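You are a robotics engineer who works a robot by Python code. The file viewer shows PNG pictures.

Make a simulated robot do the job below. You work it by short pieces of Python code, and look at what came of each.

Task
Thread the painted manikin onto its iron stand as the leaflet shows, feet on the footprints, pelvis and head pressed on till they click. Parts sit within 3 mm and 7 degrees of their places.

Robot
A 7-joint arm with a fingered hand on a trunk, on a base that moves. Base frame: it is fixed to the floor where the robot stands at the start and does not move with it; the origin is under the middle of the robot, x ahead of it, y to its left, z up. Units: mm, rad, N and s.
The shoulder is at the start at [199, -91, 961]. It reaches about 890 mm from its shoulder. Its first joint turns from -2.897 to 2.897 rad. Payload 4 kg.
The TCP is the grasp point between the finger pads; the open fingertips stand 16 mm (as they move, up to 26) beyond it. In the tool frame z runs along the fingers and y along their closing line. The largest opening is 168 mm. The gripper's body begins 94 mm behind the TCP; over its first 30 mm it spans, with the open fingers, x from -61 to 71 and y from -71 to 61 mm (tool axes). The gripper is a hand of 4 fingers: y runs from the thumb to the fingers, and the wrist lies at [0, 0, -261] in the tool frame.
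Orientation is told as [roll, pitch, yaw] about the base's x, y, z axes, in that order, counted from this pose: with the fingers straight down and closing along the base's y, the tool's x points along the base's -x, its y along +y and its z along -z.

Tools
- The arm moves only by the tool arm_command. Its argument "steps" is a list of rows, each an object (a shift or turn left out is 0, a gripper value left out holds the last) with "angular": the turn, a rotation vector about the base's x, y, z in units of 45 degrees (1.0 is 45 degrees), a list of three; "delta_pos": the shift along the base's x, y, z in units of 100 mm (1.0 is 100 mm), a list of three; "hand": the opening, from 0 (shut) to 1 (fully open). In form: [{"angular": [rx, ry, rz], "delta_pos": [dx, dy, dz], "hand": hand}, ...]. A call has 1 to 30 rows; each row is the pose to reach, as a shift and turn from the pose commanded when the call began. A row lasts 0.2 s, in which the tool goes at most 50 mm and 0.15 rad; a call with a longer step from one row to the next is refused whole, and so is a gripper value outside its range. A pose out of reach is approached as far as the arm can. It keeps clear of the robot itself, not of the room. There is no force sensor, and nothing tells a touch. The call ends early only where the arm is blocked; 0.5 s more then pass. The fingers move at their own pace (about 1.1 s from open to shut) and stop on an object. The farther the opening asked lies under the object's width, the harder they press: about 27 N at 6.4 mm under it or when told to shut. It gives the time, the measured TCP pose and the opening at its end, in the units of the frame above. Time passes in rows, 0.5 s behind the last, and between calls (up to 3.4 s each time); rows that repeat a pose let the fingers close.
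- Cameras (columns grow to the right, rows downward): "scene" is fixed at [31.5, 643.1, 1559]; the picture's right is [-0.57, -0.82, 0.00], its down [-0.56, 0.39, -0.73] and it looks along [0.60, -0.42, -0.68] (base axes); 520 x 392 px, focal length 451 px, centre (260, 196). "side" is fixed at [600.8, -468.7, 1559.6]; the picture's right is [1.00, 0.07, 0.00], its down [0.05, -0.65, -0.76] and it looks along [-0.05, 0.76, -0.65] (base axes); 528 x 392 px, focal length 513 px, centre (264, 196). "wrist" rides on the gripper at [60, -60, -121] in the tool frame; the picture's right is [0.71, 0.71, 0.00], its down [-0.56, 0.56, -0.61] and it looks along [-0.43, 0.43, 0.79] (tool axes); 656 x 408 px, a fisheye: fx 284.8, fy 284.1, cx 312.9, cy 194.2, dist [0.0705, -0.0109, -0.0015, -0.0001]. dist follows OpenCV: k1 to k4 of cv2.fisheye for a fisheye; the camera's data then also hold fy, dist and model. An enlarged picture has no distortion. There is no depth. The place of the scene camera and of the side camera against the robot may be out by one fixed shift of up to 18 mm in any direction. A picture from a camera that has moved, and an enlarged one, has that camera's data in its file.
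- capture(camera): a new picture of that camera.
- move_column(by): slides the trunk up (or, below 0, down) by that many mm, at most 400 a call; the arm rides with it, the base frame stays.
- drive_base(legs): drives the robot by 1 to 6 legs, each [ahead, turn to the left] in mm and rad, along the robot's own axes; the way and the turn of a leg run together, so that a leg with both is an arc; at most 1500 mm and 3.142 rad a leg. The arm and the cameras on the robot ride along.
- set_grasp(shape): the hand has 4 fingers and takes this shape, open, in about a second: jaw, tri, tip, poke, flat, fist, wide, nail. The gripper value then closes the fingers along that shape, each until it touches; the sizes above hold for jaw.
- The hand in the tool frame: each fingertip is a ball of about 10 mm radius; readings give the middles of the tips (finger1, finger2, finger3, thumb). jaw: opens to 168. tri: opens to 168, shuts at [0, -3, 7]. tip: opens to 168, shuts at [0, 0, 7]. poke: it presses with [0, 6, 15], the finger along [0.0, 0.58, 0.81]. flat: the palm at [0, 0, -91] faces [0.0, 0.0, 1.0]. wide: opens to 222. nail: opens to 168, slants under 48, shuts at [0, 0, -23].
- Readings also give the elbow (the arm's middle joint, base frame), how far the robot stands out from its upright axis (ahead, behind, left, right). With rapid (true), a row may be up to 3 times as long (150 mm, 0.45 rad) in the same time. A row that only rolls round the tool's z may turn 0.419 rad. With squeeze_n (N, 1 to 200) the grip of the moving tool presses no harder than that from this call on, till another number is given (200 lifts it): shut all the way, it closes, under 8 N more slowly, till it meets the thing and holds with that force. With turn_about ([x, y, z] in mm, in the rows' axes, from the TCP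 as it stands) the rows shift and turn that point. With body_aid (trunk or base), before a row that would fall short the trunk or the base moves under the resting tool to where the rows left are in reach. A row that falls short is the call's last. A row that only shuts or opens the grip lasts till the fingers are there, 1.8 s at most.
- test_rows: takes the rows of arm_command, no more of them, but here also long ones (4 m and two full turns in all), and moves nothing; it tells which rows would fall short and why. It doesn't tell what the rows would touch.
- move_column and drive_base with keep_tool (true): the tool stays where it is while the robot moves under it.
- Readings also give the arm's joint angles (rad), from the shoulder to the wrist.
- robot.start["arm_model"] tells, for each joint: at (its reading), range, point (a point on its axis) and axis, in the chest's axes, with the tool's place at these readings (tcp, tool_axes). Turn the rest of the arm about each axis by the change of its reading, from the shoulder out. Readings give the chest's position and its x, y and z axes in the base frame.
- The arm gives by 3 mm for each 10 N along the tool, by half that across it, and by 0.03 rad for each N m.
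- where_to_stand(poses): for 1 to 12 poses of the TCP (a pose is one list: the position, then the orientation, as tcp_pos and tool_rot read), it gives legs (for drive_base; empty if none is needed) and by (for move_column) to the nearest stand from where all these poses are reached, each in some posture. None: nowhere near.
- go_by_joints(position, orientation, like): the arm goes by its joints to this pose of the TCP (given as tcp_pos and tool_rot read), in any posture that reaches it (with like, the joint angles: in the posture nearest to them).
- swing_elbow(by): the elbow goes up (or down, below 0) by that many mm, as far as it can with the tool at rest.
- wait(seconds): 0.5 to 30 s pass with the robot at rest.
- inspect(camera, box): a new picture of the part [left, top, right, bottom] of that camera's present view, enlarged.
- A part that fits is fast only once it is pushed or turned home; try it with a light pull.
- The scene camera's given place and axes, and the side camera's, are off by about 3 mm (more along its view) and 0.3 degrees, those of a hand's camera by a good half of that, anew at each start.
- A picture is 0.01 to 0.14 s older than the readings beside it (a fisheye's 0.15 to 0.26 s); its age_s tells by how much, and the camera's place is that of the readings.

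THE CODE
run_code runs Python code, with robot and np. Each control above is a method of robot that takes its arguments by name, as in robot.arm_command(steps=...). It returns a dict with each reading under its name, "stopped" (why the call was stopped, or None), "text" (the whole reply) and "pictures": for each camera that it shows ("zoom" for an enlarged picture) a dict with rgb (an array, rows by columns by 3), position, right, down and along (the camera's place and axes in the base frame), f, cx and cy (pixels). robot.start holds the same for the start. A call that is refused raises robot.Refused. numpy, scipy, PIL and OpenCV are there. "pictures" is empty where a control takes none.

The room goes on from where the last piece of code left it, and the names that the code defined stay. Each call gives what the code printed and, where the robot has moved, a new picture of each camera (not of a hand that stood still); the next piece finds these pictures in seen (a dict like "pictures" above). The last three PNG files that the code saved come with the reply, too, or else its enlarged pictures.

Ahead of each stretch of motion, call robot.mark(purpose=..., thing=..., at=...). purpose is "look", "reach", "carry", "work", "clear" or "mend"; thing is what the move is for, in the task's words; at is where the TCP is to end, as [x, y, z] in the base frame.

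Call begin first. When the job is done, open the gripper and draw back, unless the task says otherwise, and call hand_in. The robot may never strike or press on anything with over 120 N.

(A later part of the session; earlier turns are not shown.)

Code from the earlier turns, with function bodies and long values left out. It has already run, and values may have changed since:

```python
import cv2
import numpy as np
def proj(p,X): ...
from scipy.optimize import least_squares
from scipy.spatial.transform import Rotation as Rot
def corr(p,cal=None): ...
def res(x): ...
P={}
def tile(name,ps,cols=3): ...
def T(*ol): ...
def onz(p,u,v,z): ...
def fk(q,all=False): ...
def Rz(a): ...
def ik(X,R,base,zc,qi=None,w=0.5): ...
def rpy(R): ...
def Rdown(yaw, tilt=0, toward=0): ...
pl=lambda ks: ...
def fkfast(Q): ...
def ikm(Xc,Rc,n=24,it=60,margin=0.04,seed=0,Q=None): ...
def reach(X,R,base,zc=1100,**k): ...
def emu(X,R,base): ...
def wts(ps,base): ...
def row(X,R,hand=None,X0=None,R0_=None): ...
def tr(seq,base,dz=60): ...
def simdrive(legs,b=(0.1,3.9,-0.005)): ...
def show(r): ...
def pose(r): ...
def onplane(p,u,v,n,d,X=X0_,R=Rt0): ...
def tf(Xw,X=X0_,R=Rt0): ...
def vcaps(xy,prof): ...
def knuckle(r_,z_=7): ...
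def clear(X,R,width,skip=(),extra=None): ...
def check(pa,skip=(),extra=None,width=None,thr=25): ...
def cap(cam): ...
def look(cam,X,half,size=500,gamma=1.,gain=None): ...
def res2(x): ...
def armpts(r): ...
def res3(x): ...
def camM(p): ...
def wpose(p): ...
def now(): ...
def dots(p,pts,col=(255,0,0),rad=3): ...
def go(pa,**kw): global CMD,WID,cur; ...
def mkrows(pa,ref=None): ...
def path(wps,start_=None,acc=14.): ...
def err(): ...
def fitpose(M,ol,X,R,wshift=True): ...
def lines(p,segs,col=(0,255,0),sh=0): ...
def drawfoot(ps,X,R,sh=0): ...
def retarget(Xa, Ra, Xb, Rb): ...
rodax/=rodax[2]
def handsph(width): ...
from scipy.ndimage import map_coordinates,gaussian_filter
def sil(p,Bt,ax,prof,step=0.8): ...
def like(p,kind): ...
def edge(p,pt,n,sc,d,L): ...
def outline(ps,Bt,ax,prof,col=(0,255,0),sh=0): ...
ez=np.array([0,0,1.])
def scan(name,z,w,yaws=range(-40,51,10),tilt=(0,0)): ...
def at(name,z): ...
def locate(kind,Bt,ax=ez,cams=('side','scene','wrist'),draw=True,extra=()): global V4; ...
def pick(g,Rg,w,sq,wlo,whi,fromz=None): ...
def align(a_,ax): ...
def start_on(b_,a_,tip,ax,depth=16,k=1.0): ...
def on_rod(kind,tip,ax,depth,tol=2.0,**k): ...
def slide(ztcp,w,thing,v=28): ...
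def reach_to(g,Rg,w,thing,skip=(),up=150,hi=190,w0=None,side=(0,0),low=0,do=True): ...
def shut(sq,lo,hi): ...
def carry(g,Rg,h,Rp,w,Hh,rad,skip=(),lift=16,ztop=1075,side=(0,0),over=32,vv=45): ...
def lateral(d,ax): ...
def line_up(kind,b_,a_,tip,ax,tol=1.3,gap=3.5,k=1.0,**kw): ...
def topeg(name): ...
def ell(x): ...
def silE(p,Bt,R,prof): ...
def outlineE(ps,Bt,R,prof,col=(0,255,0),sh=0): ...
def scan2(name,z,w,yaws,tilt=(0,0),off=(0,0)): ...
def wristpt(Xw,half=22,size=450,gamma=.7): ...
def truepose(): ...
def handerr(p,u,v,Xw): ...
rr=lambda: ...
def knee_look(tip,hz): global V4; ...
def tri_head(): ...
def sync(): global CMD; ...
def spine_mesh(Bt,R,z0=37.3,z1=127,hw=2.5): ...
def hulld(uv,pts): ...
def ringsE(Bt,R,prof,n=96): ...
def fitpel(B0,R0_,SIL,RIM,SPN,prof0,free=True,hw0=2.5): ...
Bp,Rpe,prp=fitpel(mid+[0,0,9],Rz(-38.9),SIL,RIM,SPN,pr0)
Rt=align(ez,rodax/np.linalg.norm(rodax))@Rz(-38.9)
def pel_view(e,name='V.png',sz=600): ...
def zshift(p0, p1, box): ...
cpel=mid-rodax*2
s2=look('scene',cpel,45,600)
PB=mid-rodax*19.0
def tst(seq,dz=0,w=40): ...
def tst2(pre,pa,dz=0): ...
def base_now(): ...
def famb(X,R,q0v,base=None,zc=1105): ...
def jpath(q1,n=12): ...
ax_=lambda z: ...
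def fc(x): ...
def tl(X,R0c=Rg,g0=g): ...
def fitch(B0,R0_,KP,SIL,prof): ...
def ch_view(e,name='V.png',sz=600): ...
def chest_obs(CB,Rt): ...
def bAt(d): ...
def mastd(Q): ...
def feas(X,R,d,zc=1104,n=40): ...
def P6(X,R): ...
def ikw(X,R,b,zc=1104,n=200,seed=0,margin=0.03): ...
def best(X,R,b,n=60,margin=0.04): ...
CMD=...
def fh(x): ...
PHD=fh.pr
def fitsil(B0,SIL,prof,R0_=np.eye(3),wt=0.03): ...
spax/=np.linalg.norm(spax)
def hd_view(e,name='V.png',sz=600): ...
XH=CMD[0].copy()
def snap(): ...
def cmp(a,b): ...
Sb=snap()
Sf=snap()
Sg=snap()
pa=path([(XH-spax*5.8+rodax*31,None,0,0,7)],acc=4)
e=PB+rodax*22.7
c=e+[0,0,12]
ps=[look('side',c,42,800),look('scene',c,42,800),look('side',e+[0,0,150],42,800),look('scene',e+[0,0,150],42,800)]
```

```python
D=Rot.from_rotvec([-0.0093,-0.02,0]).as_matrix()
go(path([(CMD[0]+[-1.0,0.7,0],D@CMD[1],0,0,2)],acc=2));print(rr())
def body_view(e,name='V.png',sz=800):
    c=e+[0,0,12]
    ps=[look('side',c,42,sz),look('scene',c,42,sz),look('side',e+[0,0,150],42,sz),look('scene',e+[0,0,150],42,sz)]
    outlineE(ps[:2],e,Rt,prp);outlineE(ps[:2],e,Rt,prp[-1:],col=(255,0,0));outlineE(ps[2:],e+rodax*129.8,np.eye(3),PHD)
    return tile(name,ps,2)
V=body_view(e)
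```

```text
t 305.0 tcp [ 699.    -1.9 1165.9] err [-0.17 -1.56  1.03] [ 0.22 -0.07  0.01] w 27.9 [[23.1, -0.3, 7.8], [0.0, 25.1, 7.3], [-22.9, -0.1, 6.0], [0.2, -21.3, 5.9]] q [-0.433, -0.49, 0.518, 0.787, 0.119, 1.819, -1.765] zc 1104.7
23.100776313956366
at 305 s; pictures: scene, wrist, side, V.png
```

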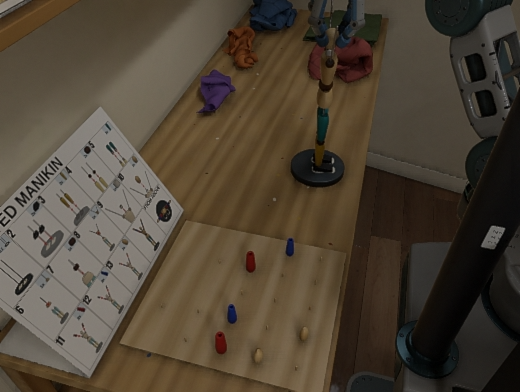

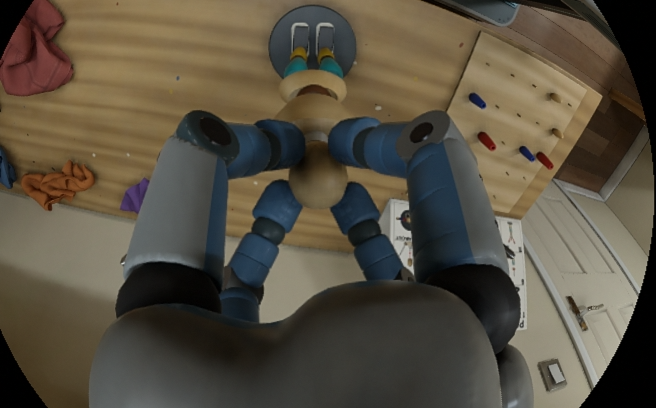

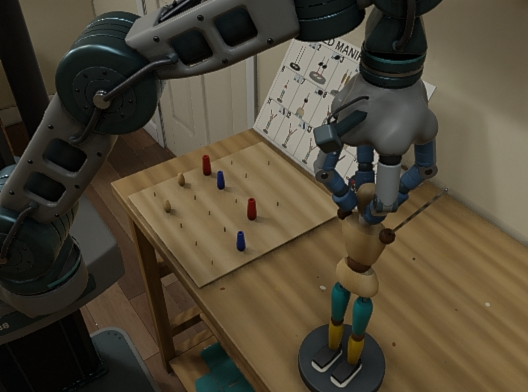

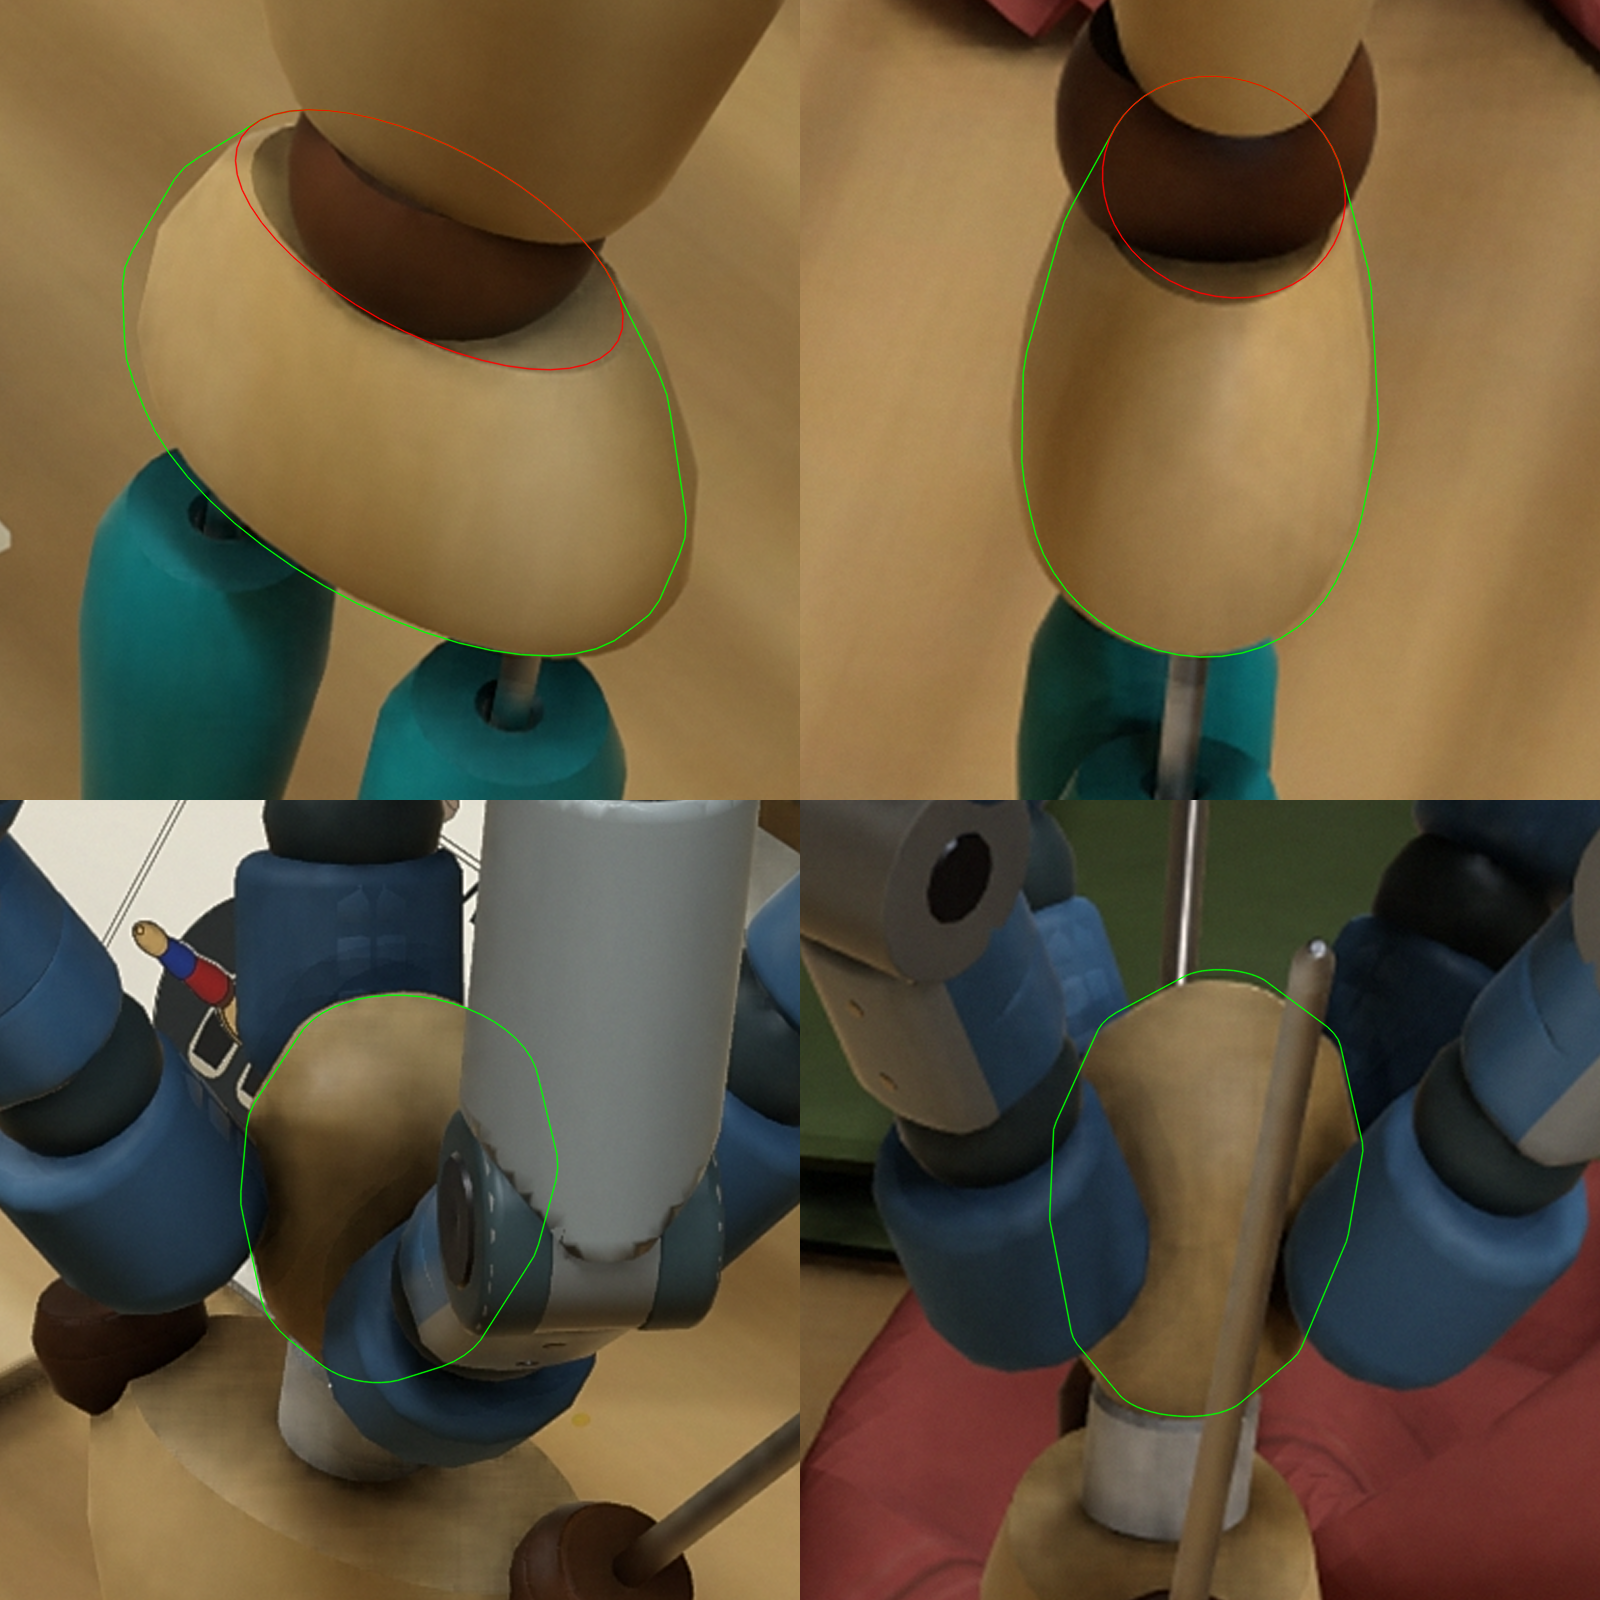

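```python
D=Rot.from_rotvec([0,0.007,0]).as_matrix();XM=CMD[0].copy();RM=D@CMD[1]
go(path([(XM-rodax*1,RM,0,0,1.5),(XM-rodax*18.5,RM,0,0,3.5)],acc=3));print(rr())
V=body_view(PB+rodax*3.8)
```

```text
t 307.0 tcp [ 699.8   -0.3 1145.7] err [ 0.53  0.11 -0.67] [-0.23 -0.12  0.12] w 27.9 [[23.1, -0.3, 7.8], [0.0, 25.1, 7.3], [-22.9, -0.1, 6.0], [0.2, -21.3, 5.9]] q [-0.4, -0.539, 0.503, 0.88, 0.126, 1.749, -1.754] zc 1104.7
23.100776313956366
at 307 s; pictures: scene, wrist, side, V.png
```

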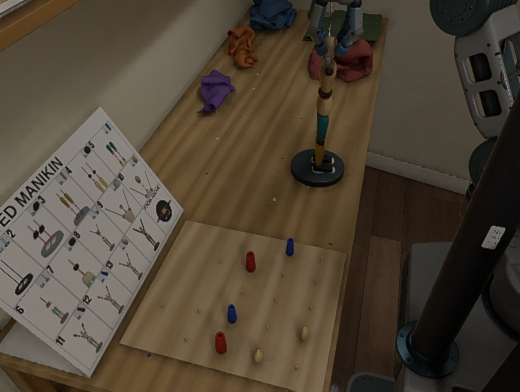

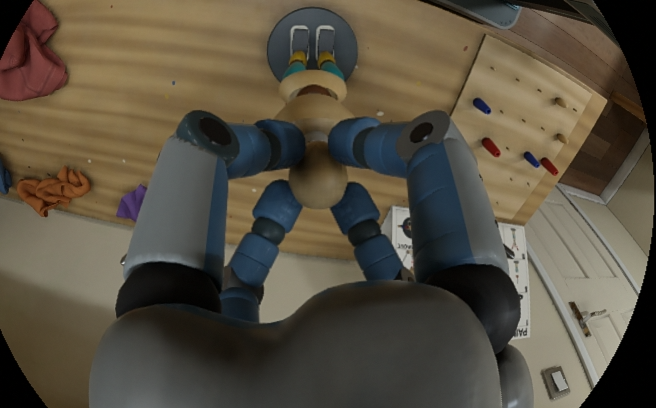

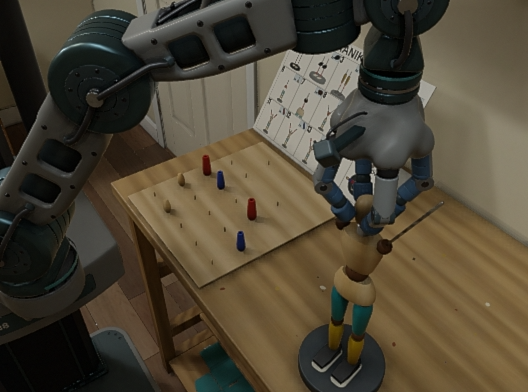

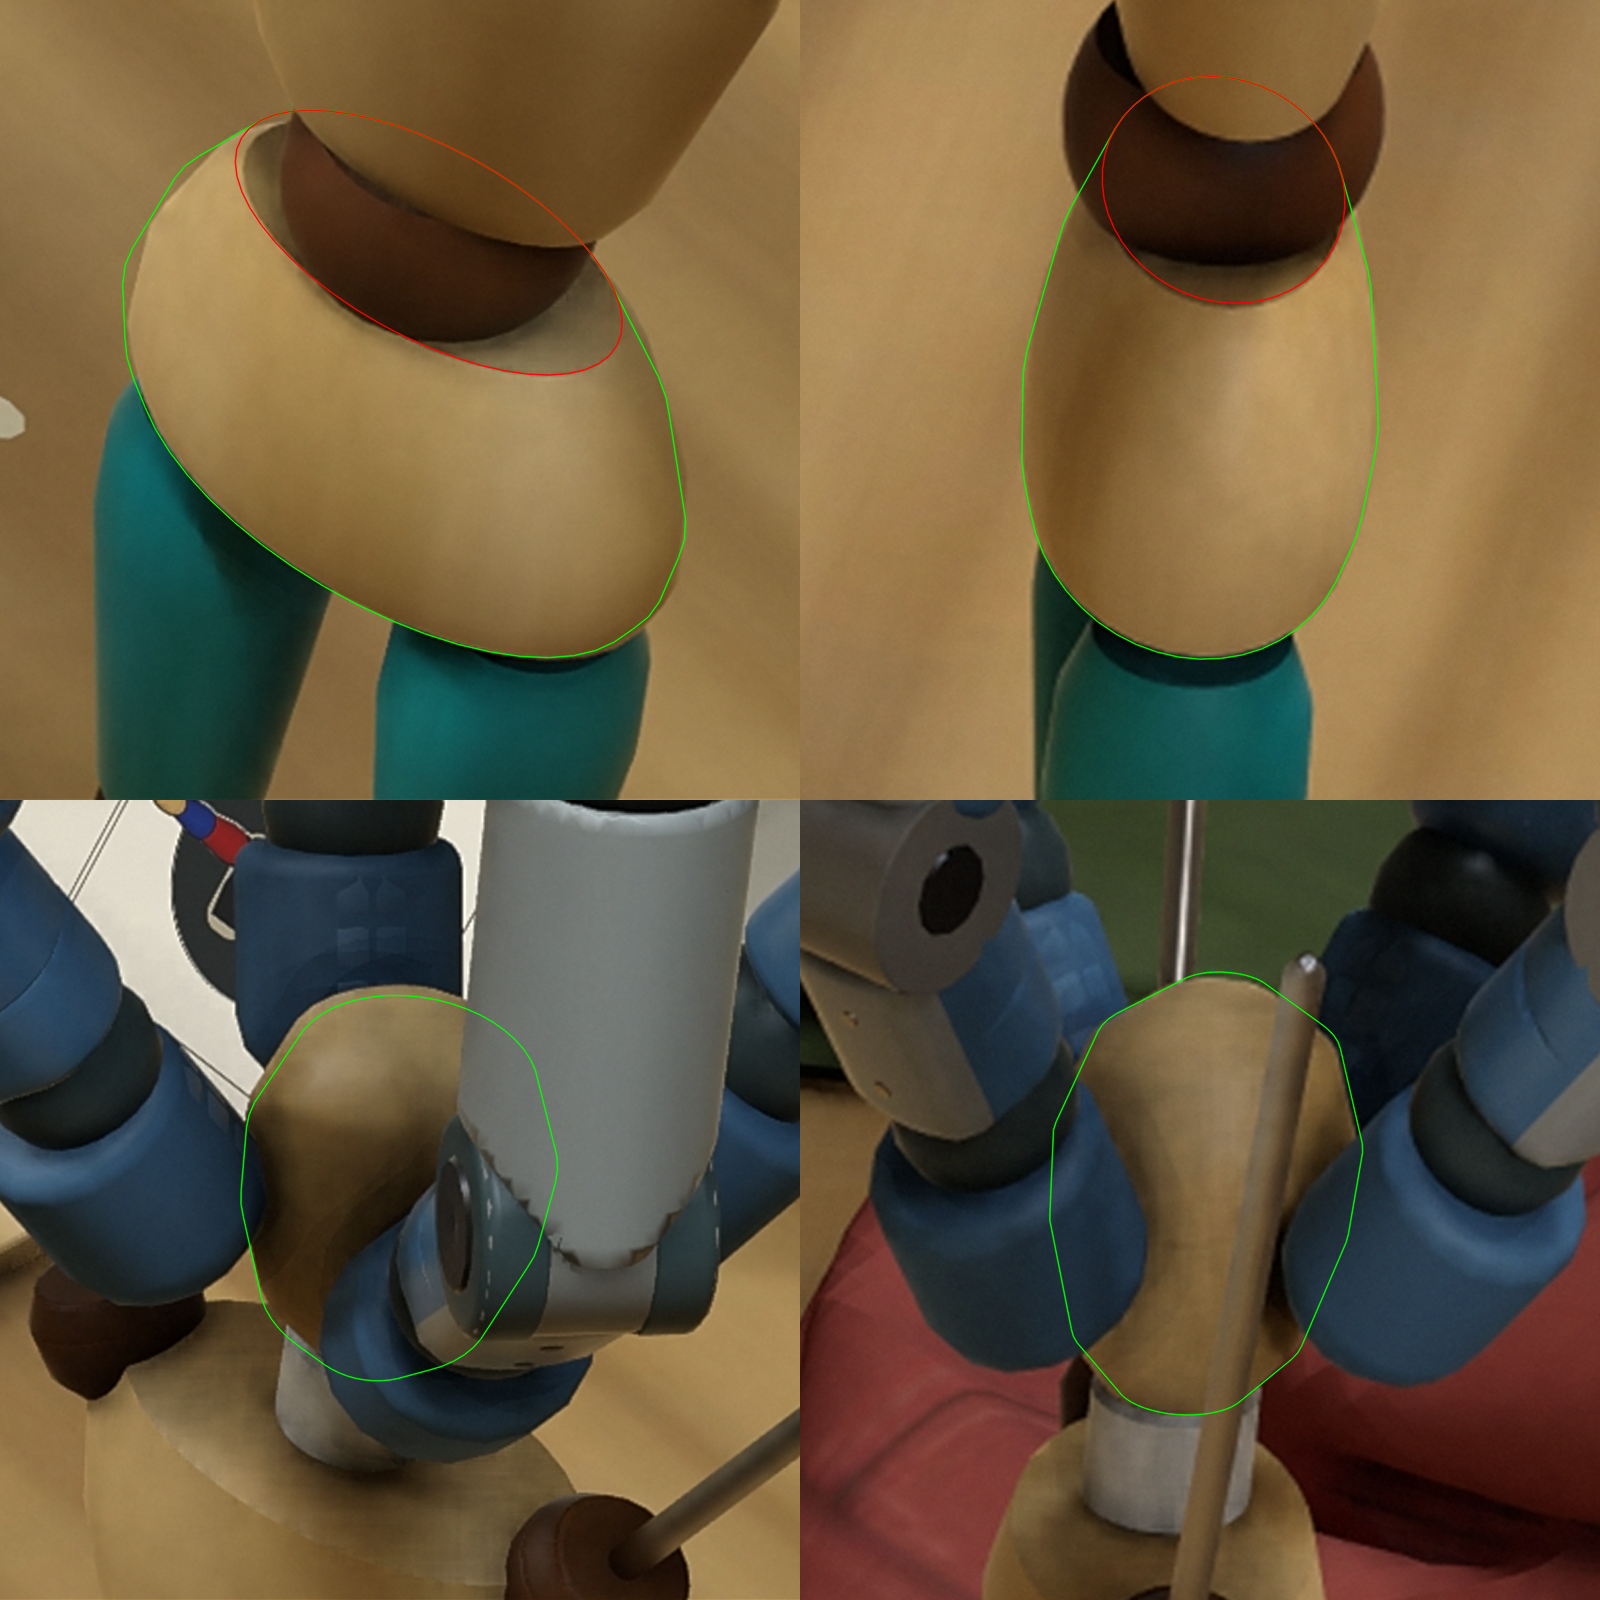

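```python
XN=CMD[0].copy();Sh=snap();print('before',cmp(Sb,Sh))
go(path([(XN-rodax*5.8,None,0,0,1.3)],acc=2));Si=snap()
print(rr(),cmp(Sb,Si))
X=tile('X2.png',[Sb[1],Si[1]],2)
```

```text
before ('head', (-10, 50, 0.31), 'pelvis', (-5, -43, 0.94), 'stand', (0, 0, 1.0))
t 308.2 tcp [ 698.     1.4 1142. ] err [-1.31  1.83  1.43] [-0.22 -0.17  0.12] w 27.7 [[23.1, -0.3, 7.8], [0.0, 25.1, 7.3], [-22.9, -0.1, 6.0], [0.2, -21.3, 5.9]] q [-0.393, -0.555, 0.501, 0.899, 0.14, 1.731, -1.763] zc 1104.7
23.100776313956366 ('head', (-20, -1, 0.17), 'pelvis', (-2, -10, 0.99), 'stand', (0, 0, 1.0))
at 308 s; pictures: scene, wrist, side, X2.png
```

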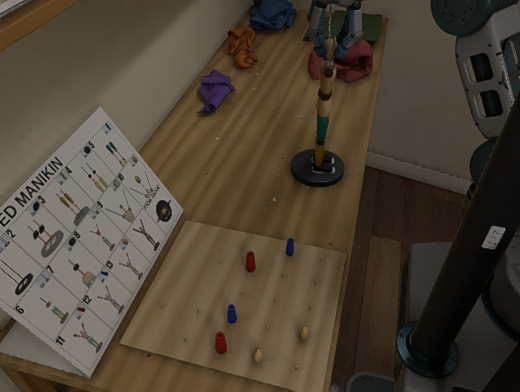

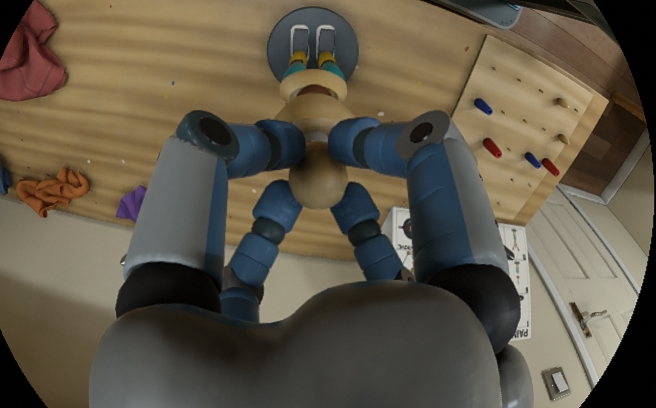

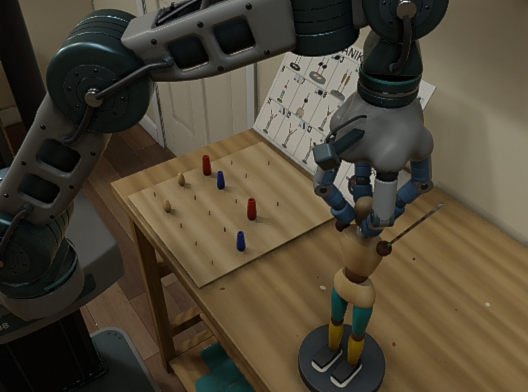

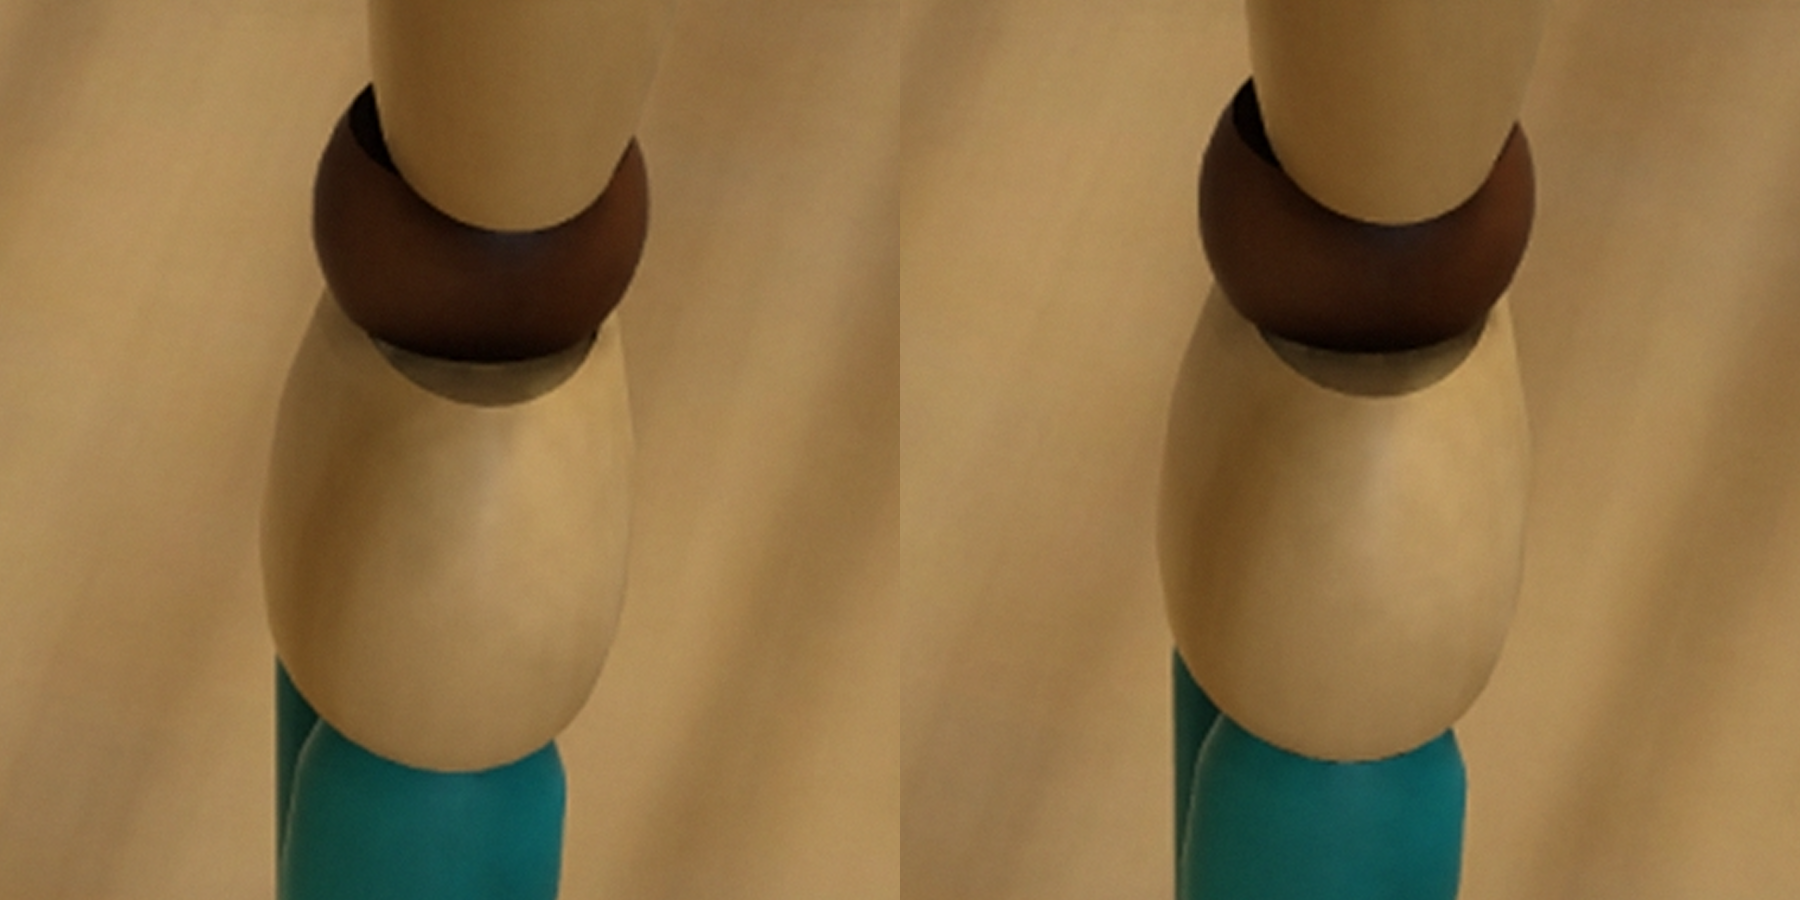

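```python
sn=look('scene',cpel,45,600)
def subshift(a,b,box):
    f=lambda p:cv2.resize(p['rgb'].astype(np.uint8),None,fx=3,fy=3,interpolation=cv2.INTER_CUBIC)
    r=zshift({'rgb':f(a)},{'rgb':f(b)},[3*v for v in box]);return r[0]/3,r[1]/3,r[2]
print('vs first click (px at 6.7/mm)',subshift(s2,sn,(200,440,420,540)))
V=body_view(PB,sz=700)
```

```text
vs first click (px at 6.7/mm) (-2.6666666666666665, -3.0, 0.9)
at 308 s; pictures: V.png
```

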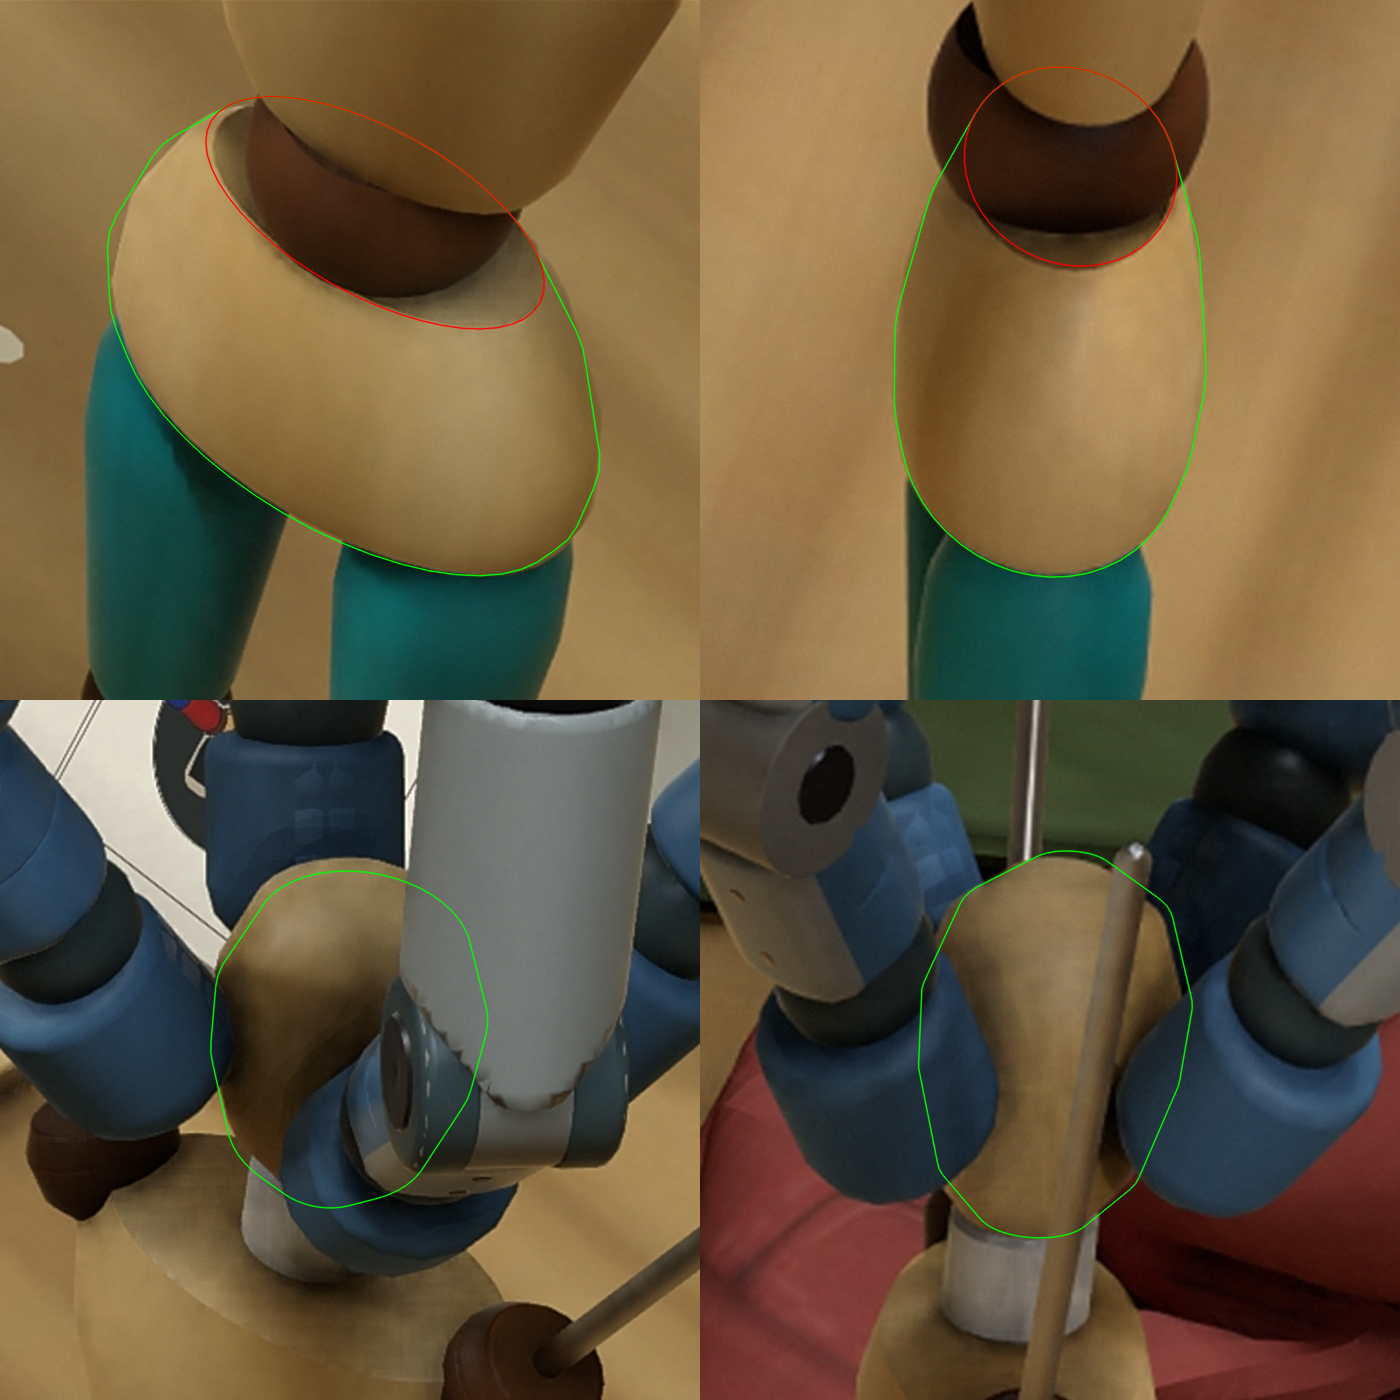

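```python
go(path([(XN-rodax*8.2,None,0,0,1.2)],acc=2));Sj=snap()
print(rr(),cmp(Sb,Sj),cmp(Si,Sj))
print('vs first click',subshift(s2,look('scene',cpel,45,600),(200,440,420,540)))
```

```text
t 309.1 tcp [ 699.3   -1.2 1140.4] err [-0.02 -0.76  2.23] [-0.2  -0.34 -0.05] w 28.2 [[23.1, -0.3, 7.8], [0.0, 25.1, 7.3], [-22.9, -0.1, 6.0], [0.2, -21.3, 5.9]] q [-0.384, -0.564, 0.497, 0.908, 0.152, 1.721, -1.773] zc 1104.7
23.100776313956366 ('head', (-17, 4, 0.26), 'pelvis', (-2, 1, 0.99), 'stand', (0, 0, 1.0)) ('head', (11, 6, 0.95), 'pelvis', (0, 11, 0.99), 'stand', (0, 0, 1.0))
vs first click (-3.0, 4.333333333333333, 0.9)
at 310 s; pictures: scene, wrist, side, 1145_zoom.png, 1146_zoom.png, 1147_zoom.png
```

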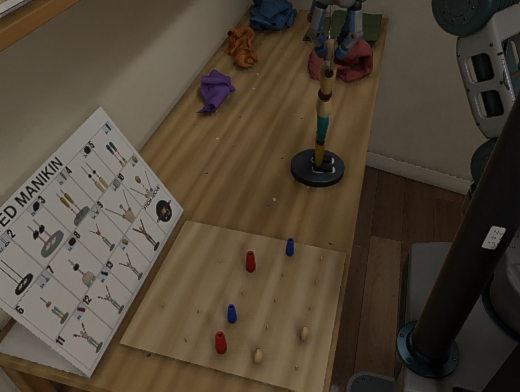

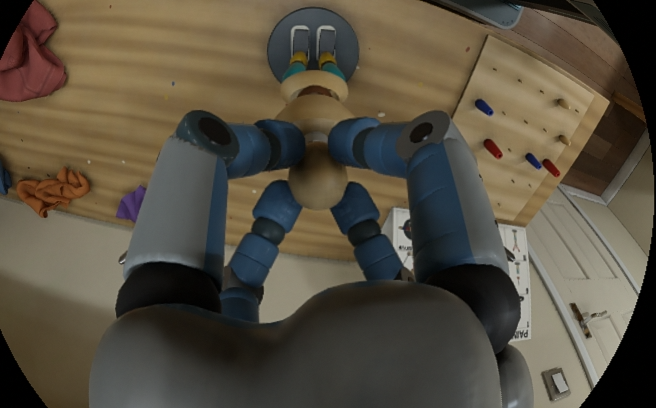

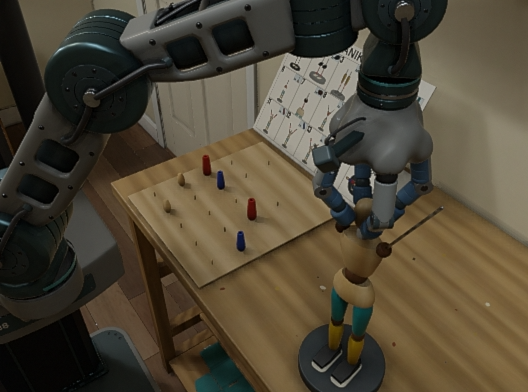

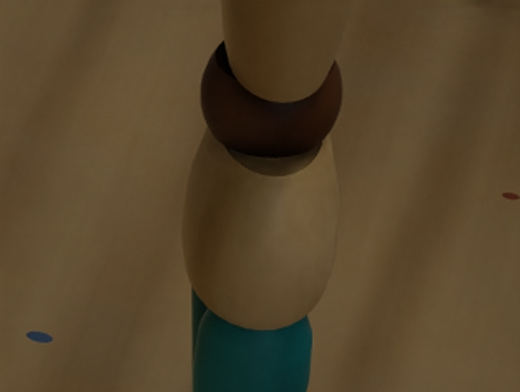

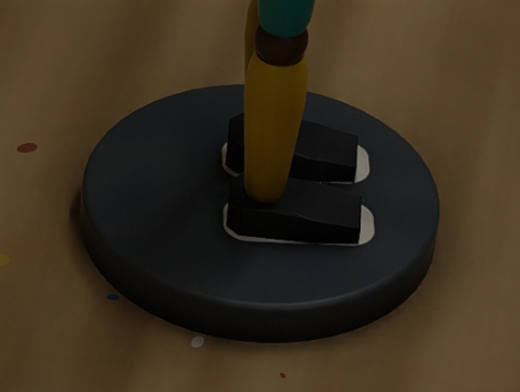

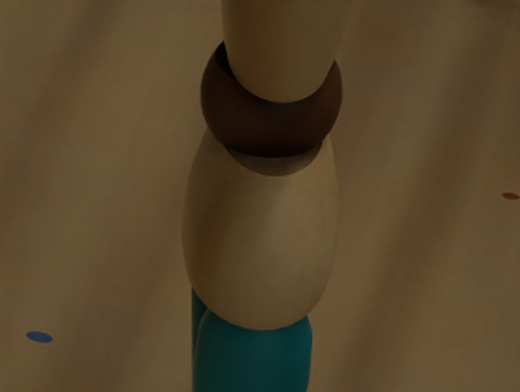

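```python
go(path([(XN-rodax*2.8,None,0,0,2)],acc=2));Sk=snap()
print(rr(),cmp(Sj,Sk))
X=tile('X2.png',[Sj[1],Sk[1]],2)
```

```text
t 314.4 tcp [ 699.9    0.6 1143.6] err [0.61 1.02 0.03] [-0.23 -0.06  0.12] w 26.8 [[23.1, -0.3, 7.8], [0.0, 25.1, 7.3], [-22.9, -0.1, 6.0], [0.2, -21.3, 5.9]] q [-0.393, -0.548, 0.499, 0.894, 0.131, 1.738, -1.758] zc 1104.6
23.100776313956366 ('head', (1, -21, 0.91), 'pelvis', (2, -21, 0.95), 'stand', (0, 0, 1.0))
at 314 s; pictures: scene, wrist, side, X2.png
```

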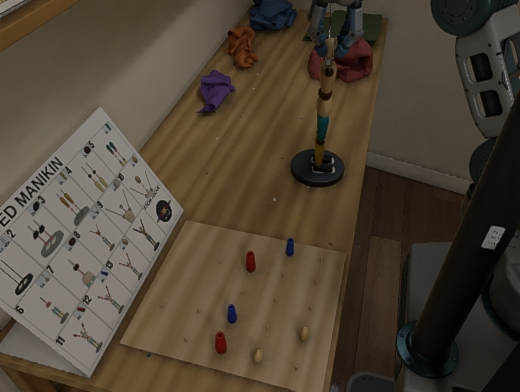

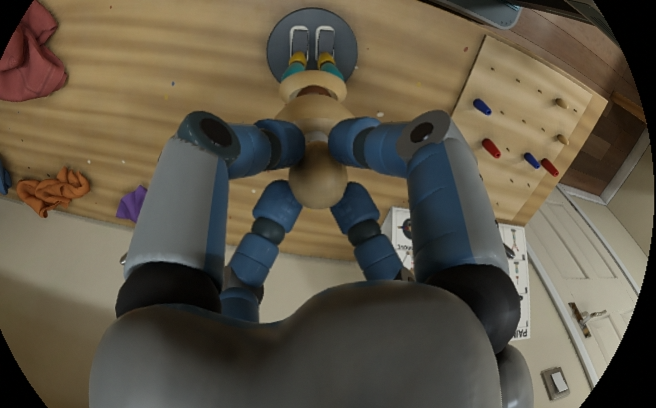

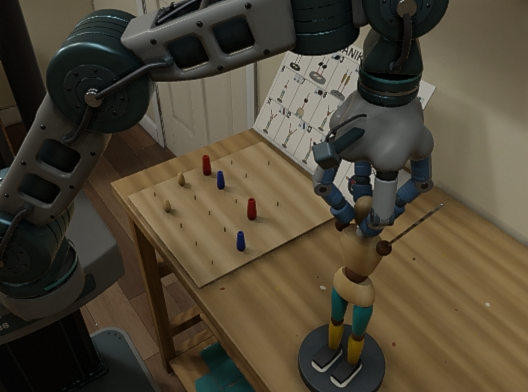

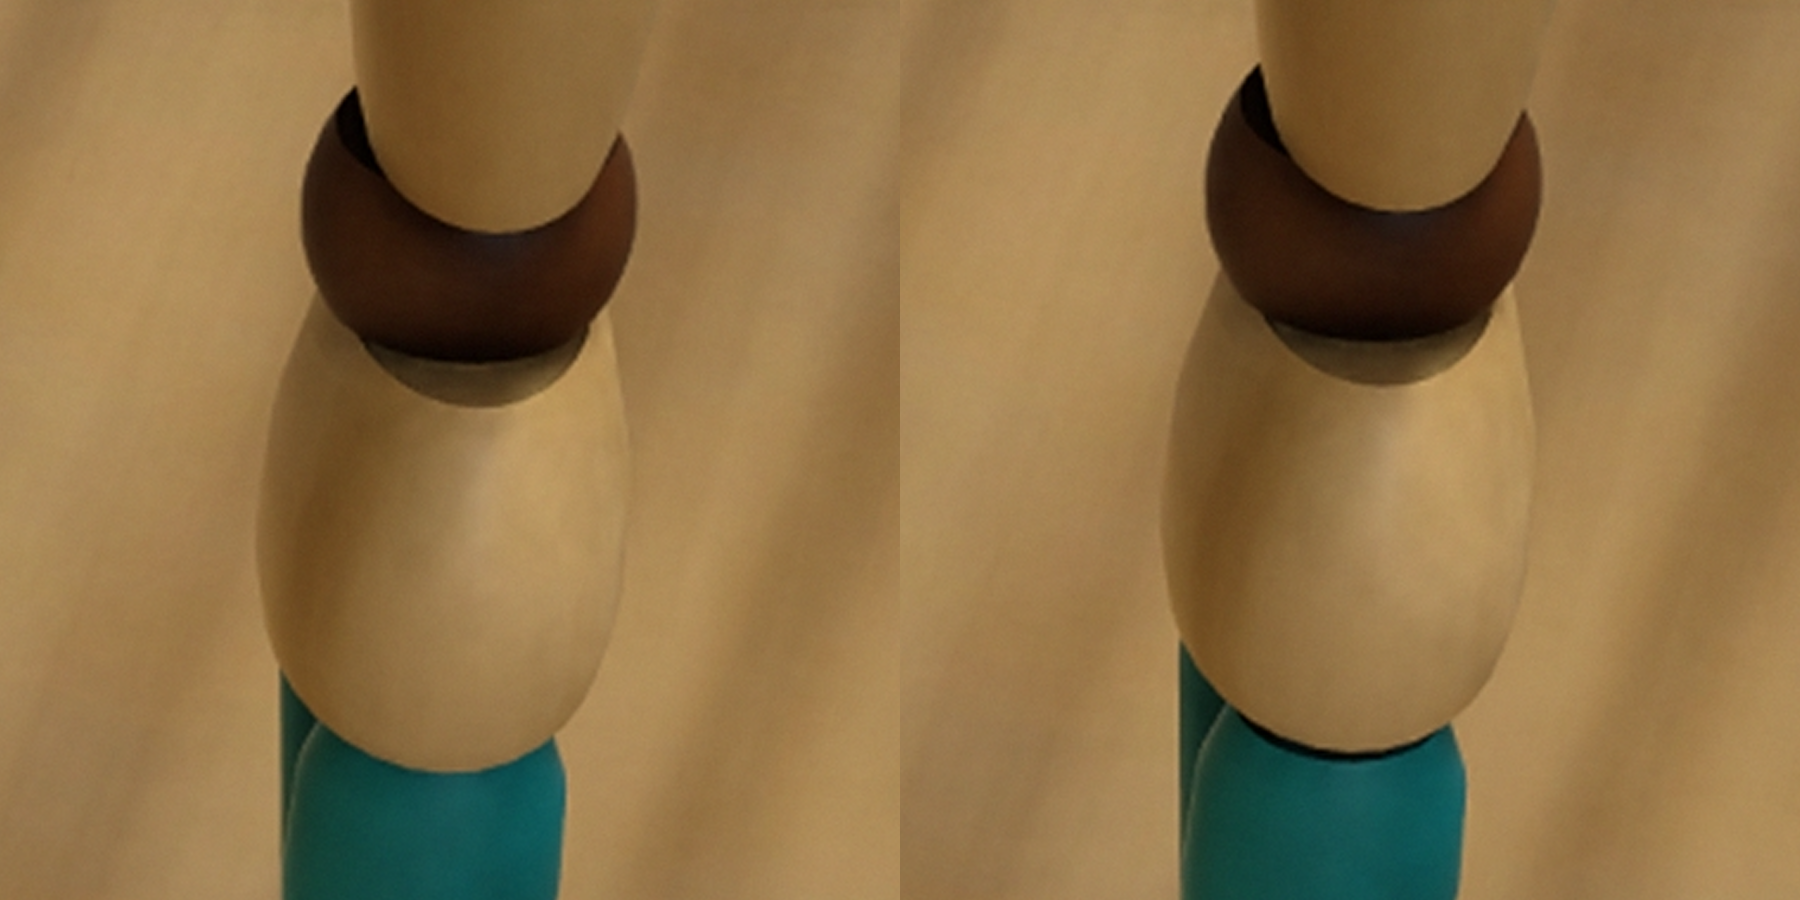

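```python
def woodlike(p):
    im=gaussian_filter(p['rgb'].astype(float),(1,1,0))+2;R_,G_,B_=im[...,0],im[...,1],im[...,2];sg=lambda x:1/(1+np.exp(-np.clip(x,-30,30)))
    return sg((0.70-B_/R_)/0.03)*sg((G_/R_-0.62)/0.03)*sg((0.93-G_/R_)/0.02)
def head_fit(e,draw=None,cams=('side','scene')):
    ps=[look(k,e+[0,0,22],30,720,gain=1.3) for k in cams];Ls=[woodlike(p) for p in ps];pr=[(h,a) for h,a,b in PHD];x=np.zeros(3)
    for rng_ in (2.5,1.2,0.7):
        A_=[];b_=[];keep=[]
        for p,L in zip(ps,Ls):
            q=corr(p);pt,n,sc,H=sil(p,e+x,ez,pr);J=np.array([(proj(q,e+x+[0,0,22]+d)-proj(q,e+x+[0,0,22]))[0] for d in np.eye(3)]).T
            s_=np.linspace(-rng_-.5,rng_+.5,61);kp=[]
            for pp,nn_ in zip(pt,n):
                xy=pp+nn_*s_[:,None]*sc;v=map_coordinates(L,[xy[:,1]-.5,xy[:,0]-.5],order=1,mode='nearest')
                if v[:5].min()>.7 and v[-5:].max()<.3:
                    off=s_[0]+v.sum()*(s_[1]-s_[0]);A_.append(nn_@J/sc);b_.append(off);kp.append(pp+nn_*off*sc)
            keep.append(kp)
        A_=np.array(A_);b_=np.array(b_);s=least_squares(lambda d:A_@d-b_,np.zeros(3),loss='cauchy',f_scale=.15);x=x+s.x
    print('head bottom',e+x,'n',[len(k) for k in keep],'mad',np.median(np.abs(s.fun)).round(2))
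    if draw:
        outlineE(ps,e+x,np.eye(3),PHD)
        for p,kp in zip(ps,keep):
            im=p['rgb'].astype(np.uint8).copy()
            for u,v in kp: cv2.circle(im,(int(u),int(v)),2,(255,0,255),-1)
            p['rgb']=im
        tile(draw,ps,2)
    return e+x
HN=np.array([699.35,0.24,1111.7])
hb=head_fit(HN+[0,0,1.5],'V.png');print(hb-HN)
def pel_z():
    r=subshift(s2,look('scene',cpel,45,600),(200,440,420,540));return round(-r[1]/6.67/0.855,2),round(r[0]/6.67,2)
print('pelvis above first click, sideways',pel_z())
```

```text
head bottom [ 698.22    1.56 1113.51] n [46, 68] mad 0.17
[-1.13  1.32  1.81]
pelvis above first click, sideways (1.75, -0.15)
at 314 s; pictures: V.png
```

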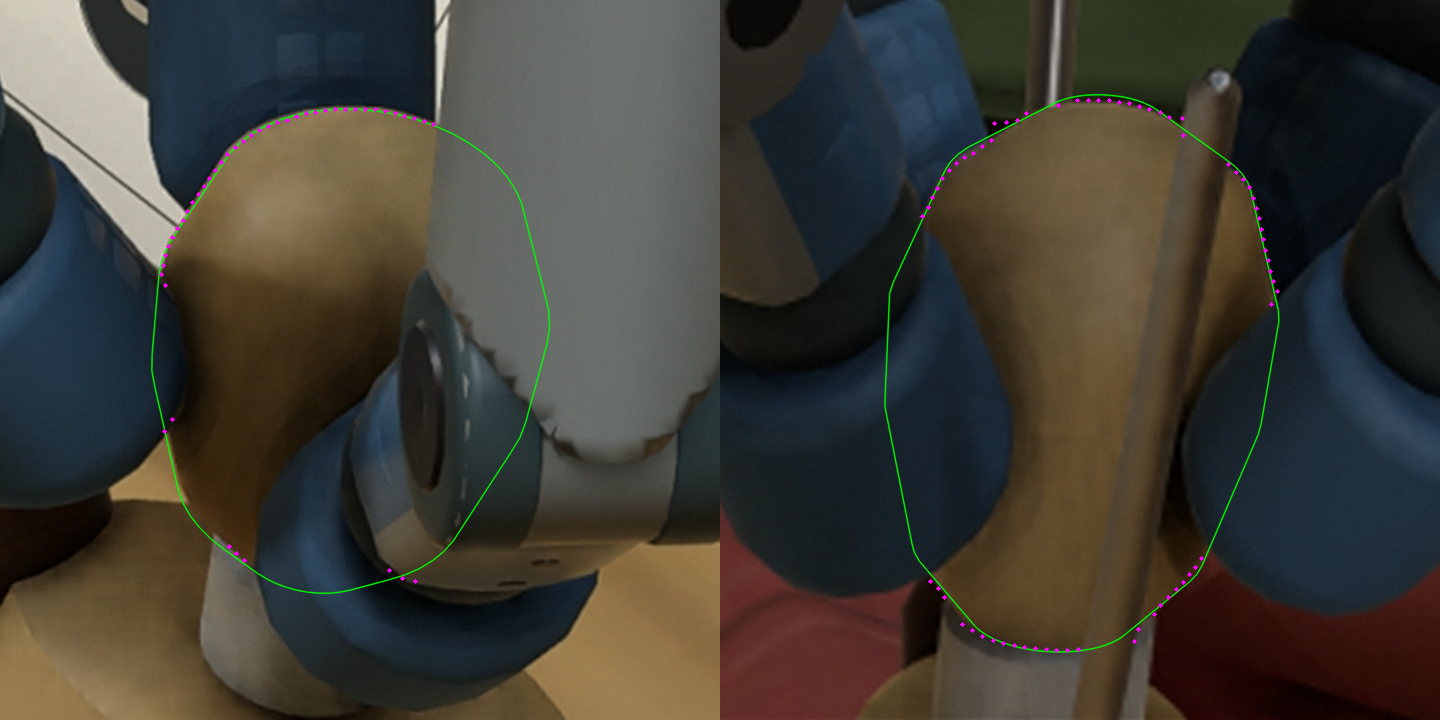

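```python
HT=np.array([699.2,0.45])
X1=CMD[0]+np.r_[HT-hb[:2],0]
pa=path([(X1+[0,0,13.3],None,0,0,5)],acc=4);go(pa)
pa=path([(X1+[0,0,1.5],None,0,0,4)],acc=4);go(pa)
hb=head_fit(HN+[0,0,3.2]);print(hb[:2]-HT,pel_z())
```

```text
t 315.5 tcp [ 699.1   -0.  1157.2] err [-1.17  1.53  0.33] [-0.22 -0.17  0.12] w 26.8 [[23.1, -0.3, 7.8], [0.0, 25.1, 7.3], [-22.9, -0.1, 6.0], [0.2, -21.3, 5.9]] q [-0.424, -0.501, 0.517, 0.822, 0.101, 1.791, -1.744] zc 1104.7
t 316.8 tcp [ 700.2   -1.2 1144.1] err [-0.07  0.33 -0.97] [-0.24 -0.   -0.05] w 26.9 [[23.1, -0.3, 7.8], [0.0, 25.1, 7.3], [-22.9, -0.1, 6.0], [0.2, -21.3, 5.9]] q [-0.401, -0.536, 0.51, 0.874, 0.126, 1.745, -1.758] zc 1104.7
head bottom [ 700.36    1.06 1113.57] n [45, 67] mad 0.16
[1.16 0.61] (2.45, -0.55)
at 317 s; pictures: scene, wrist, side, 1159_zoom.png, 1160_zoom.png, 1161_zoom.png
```

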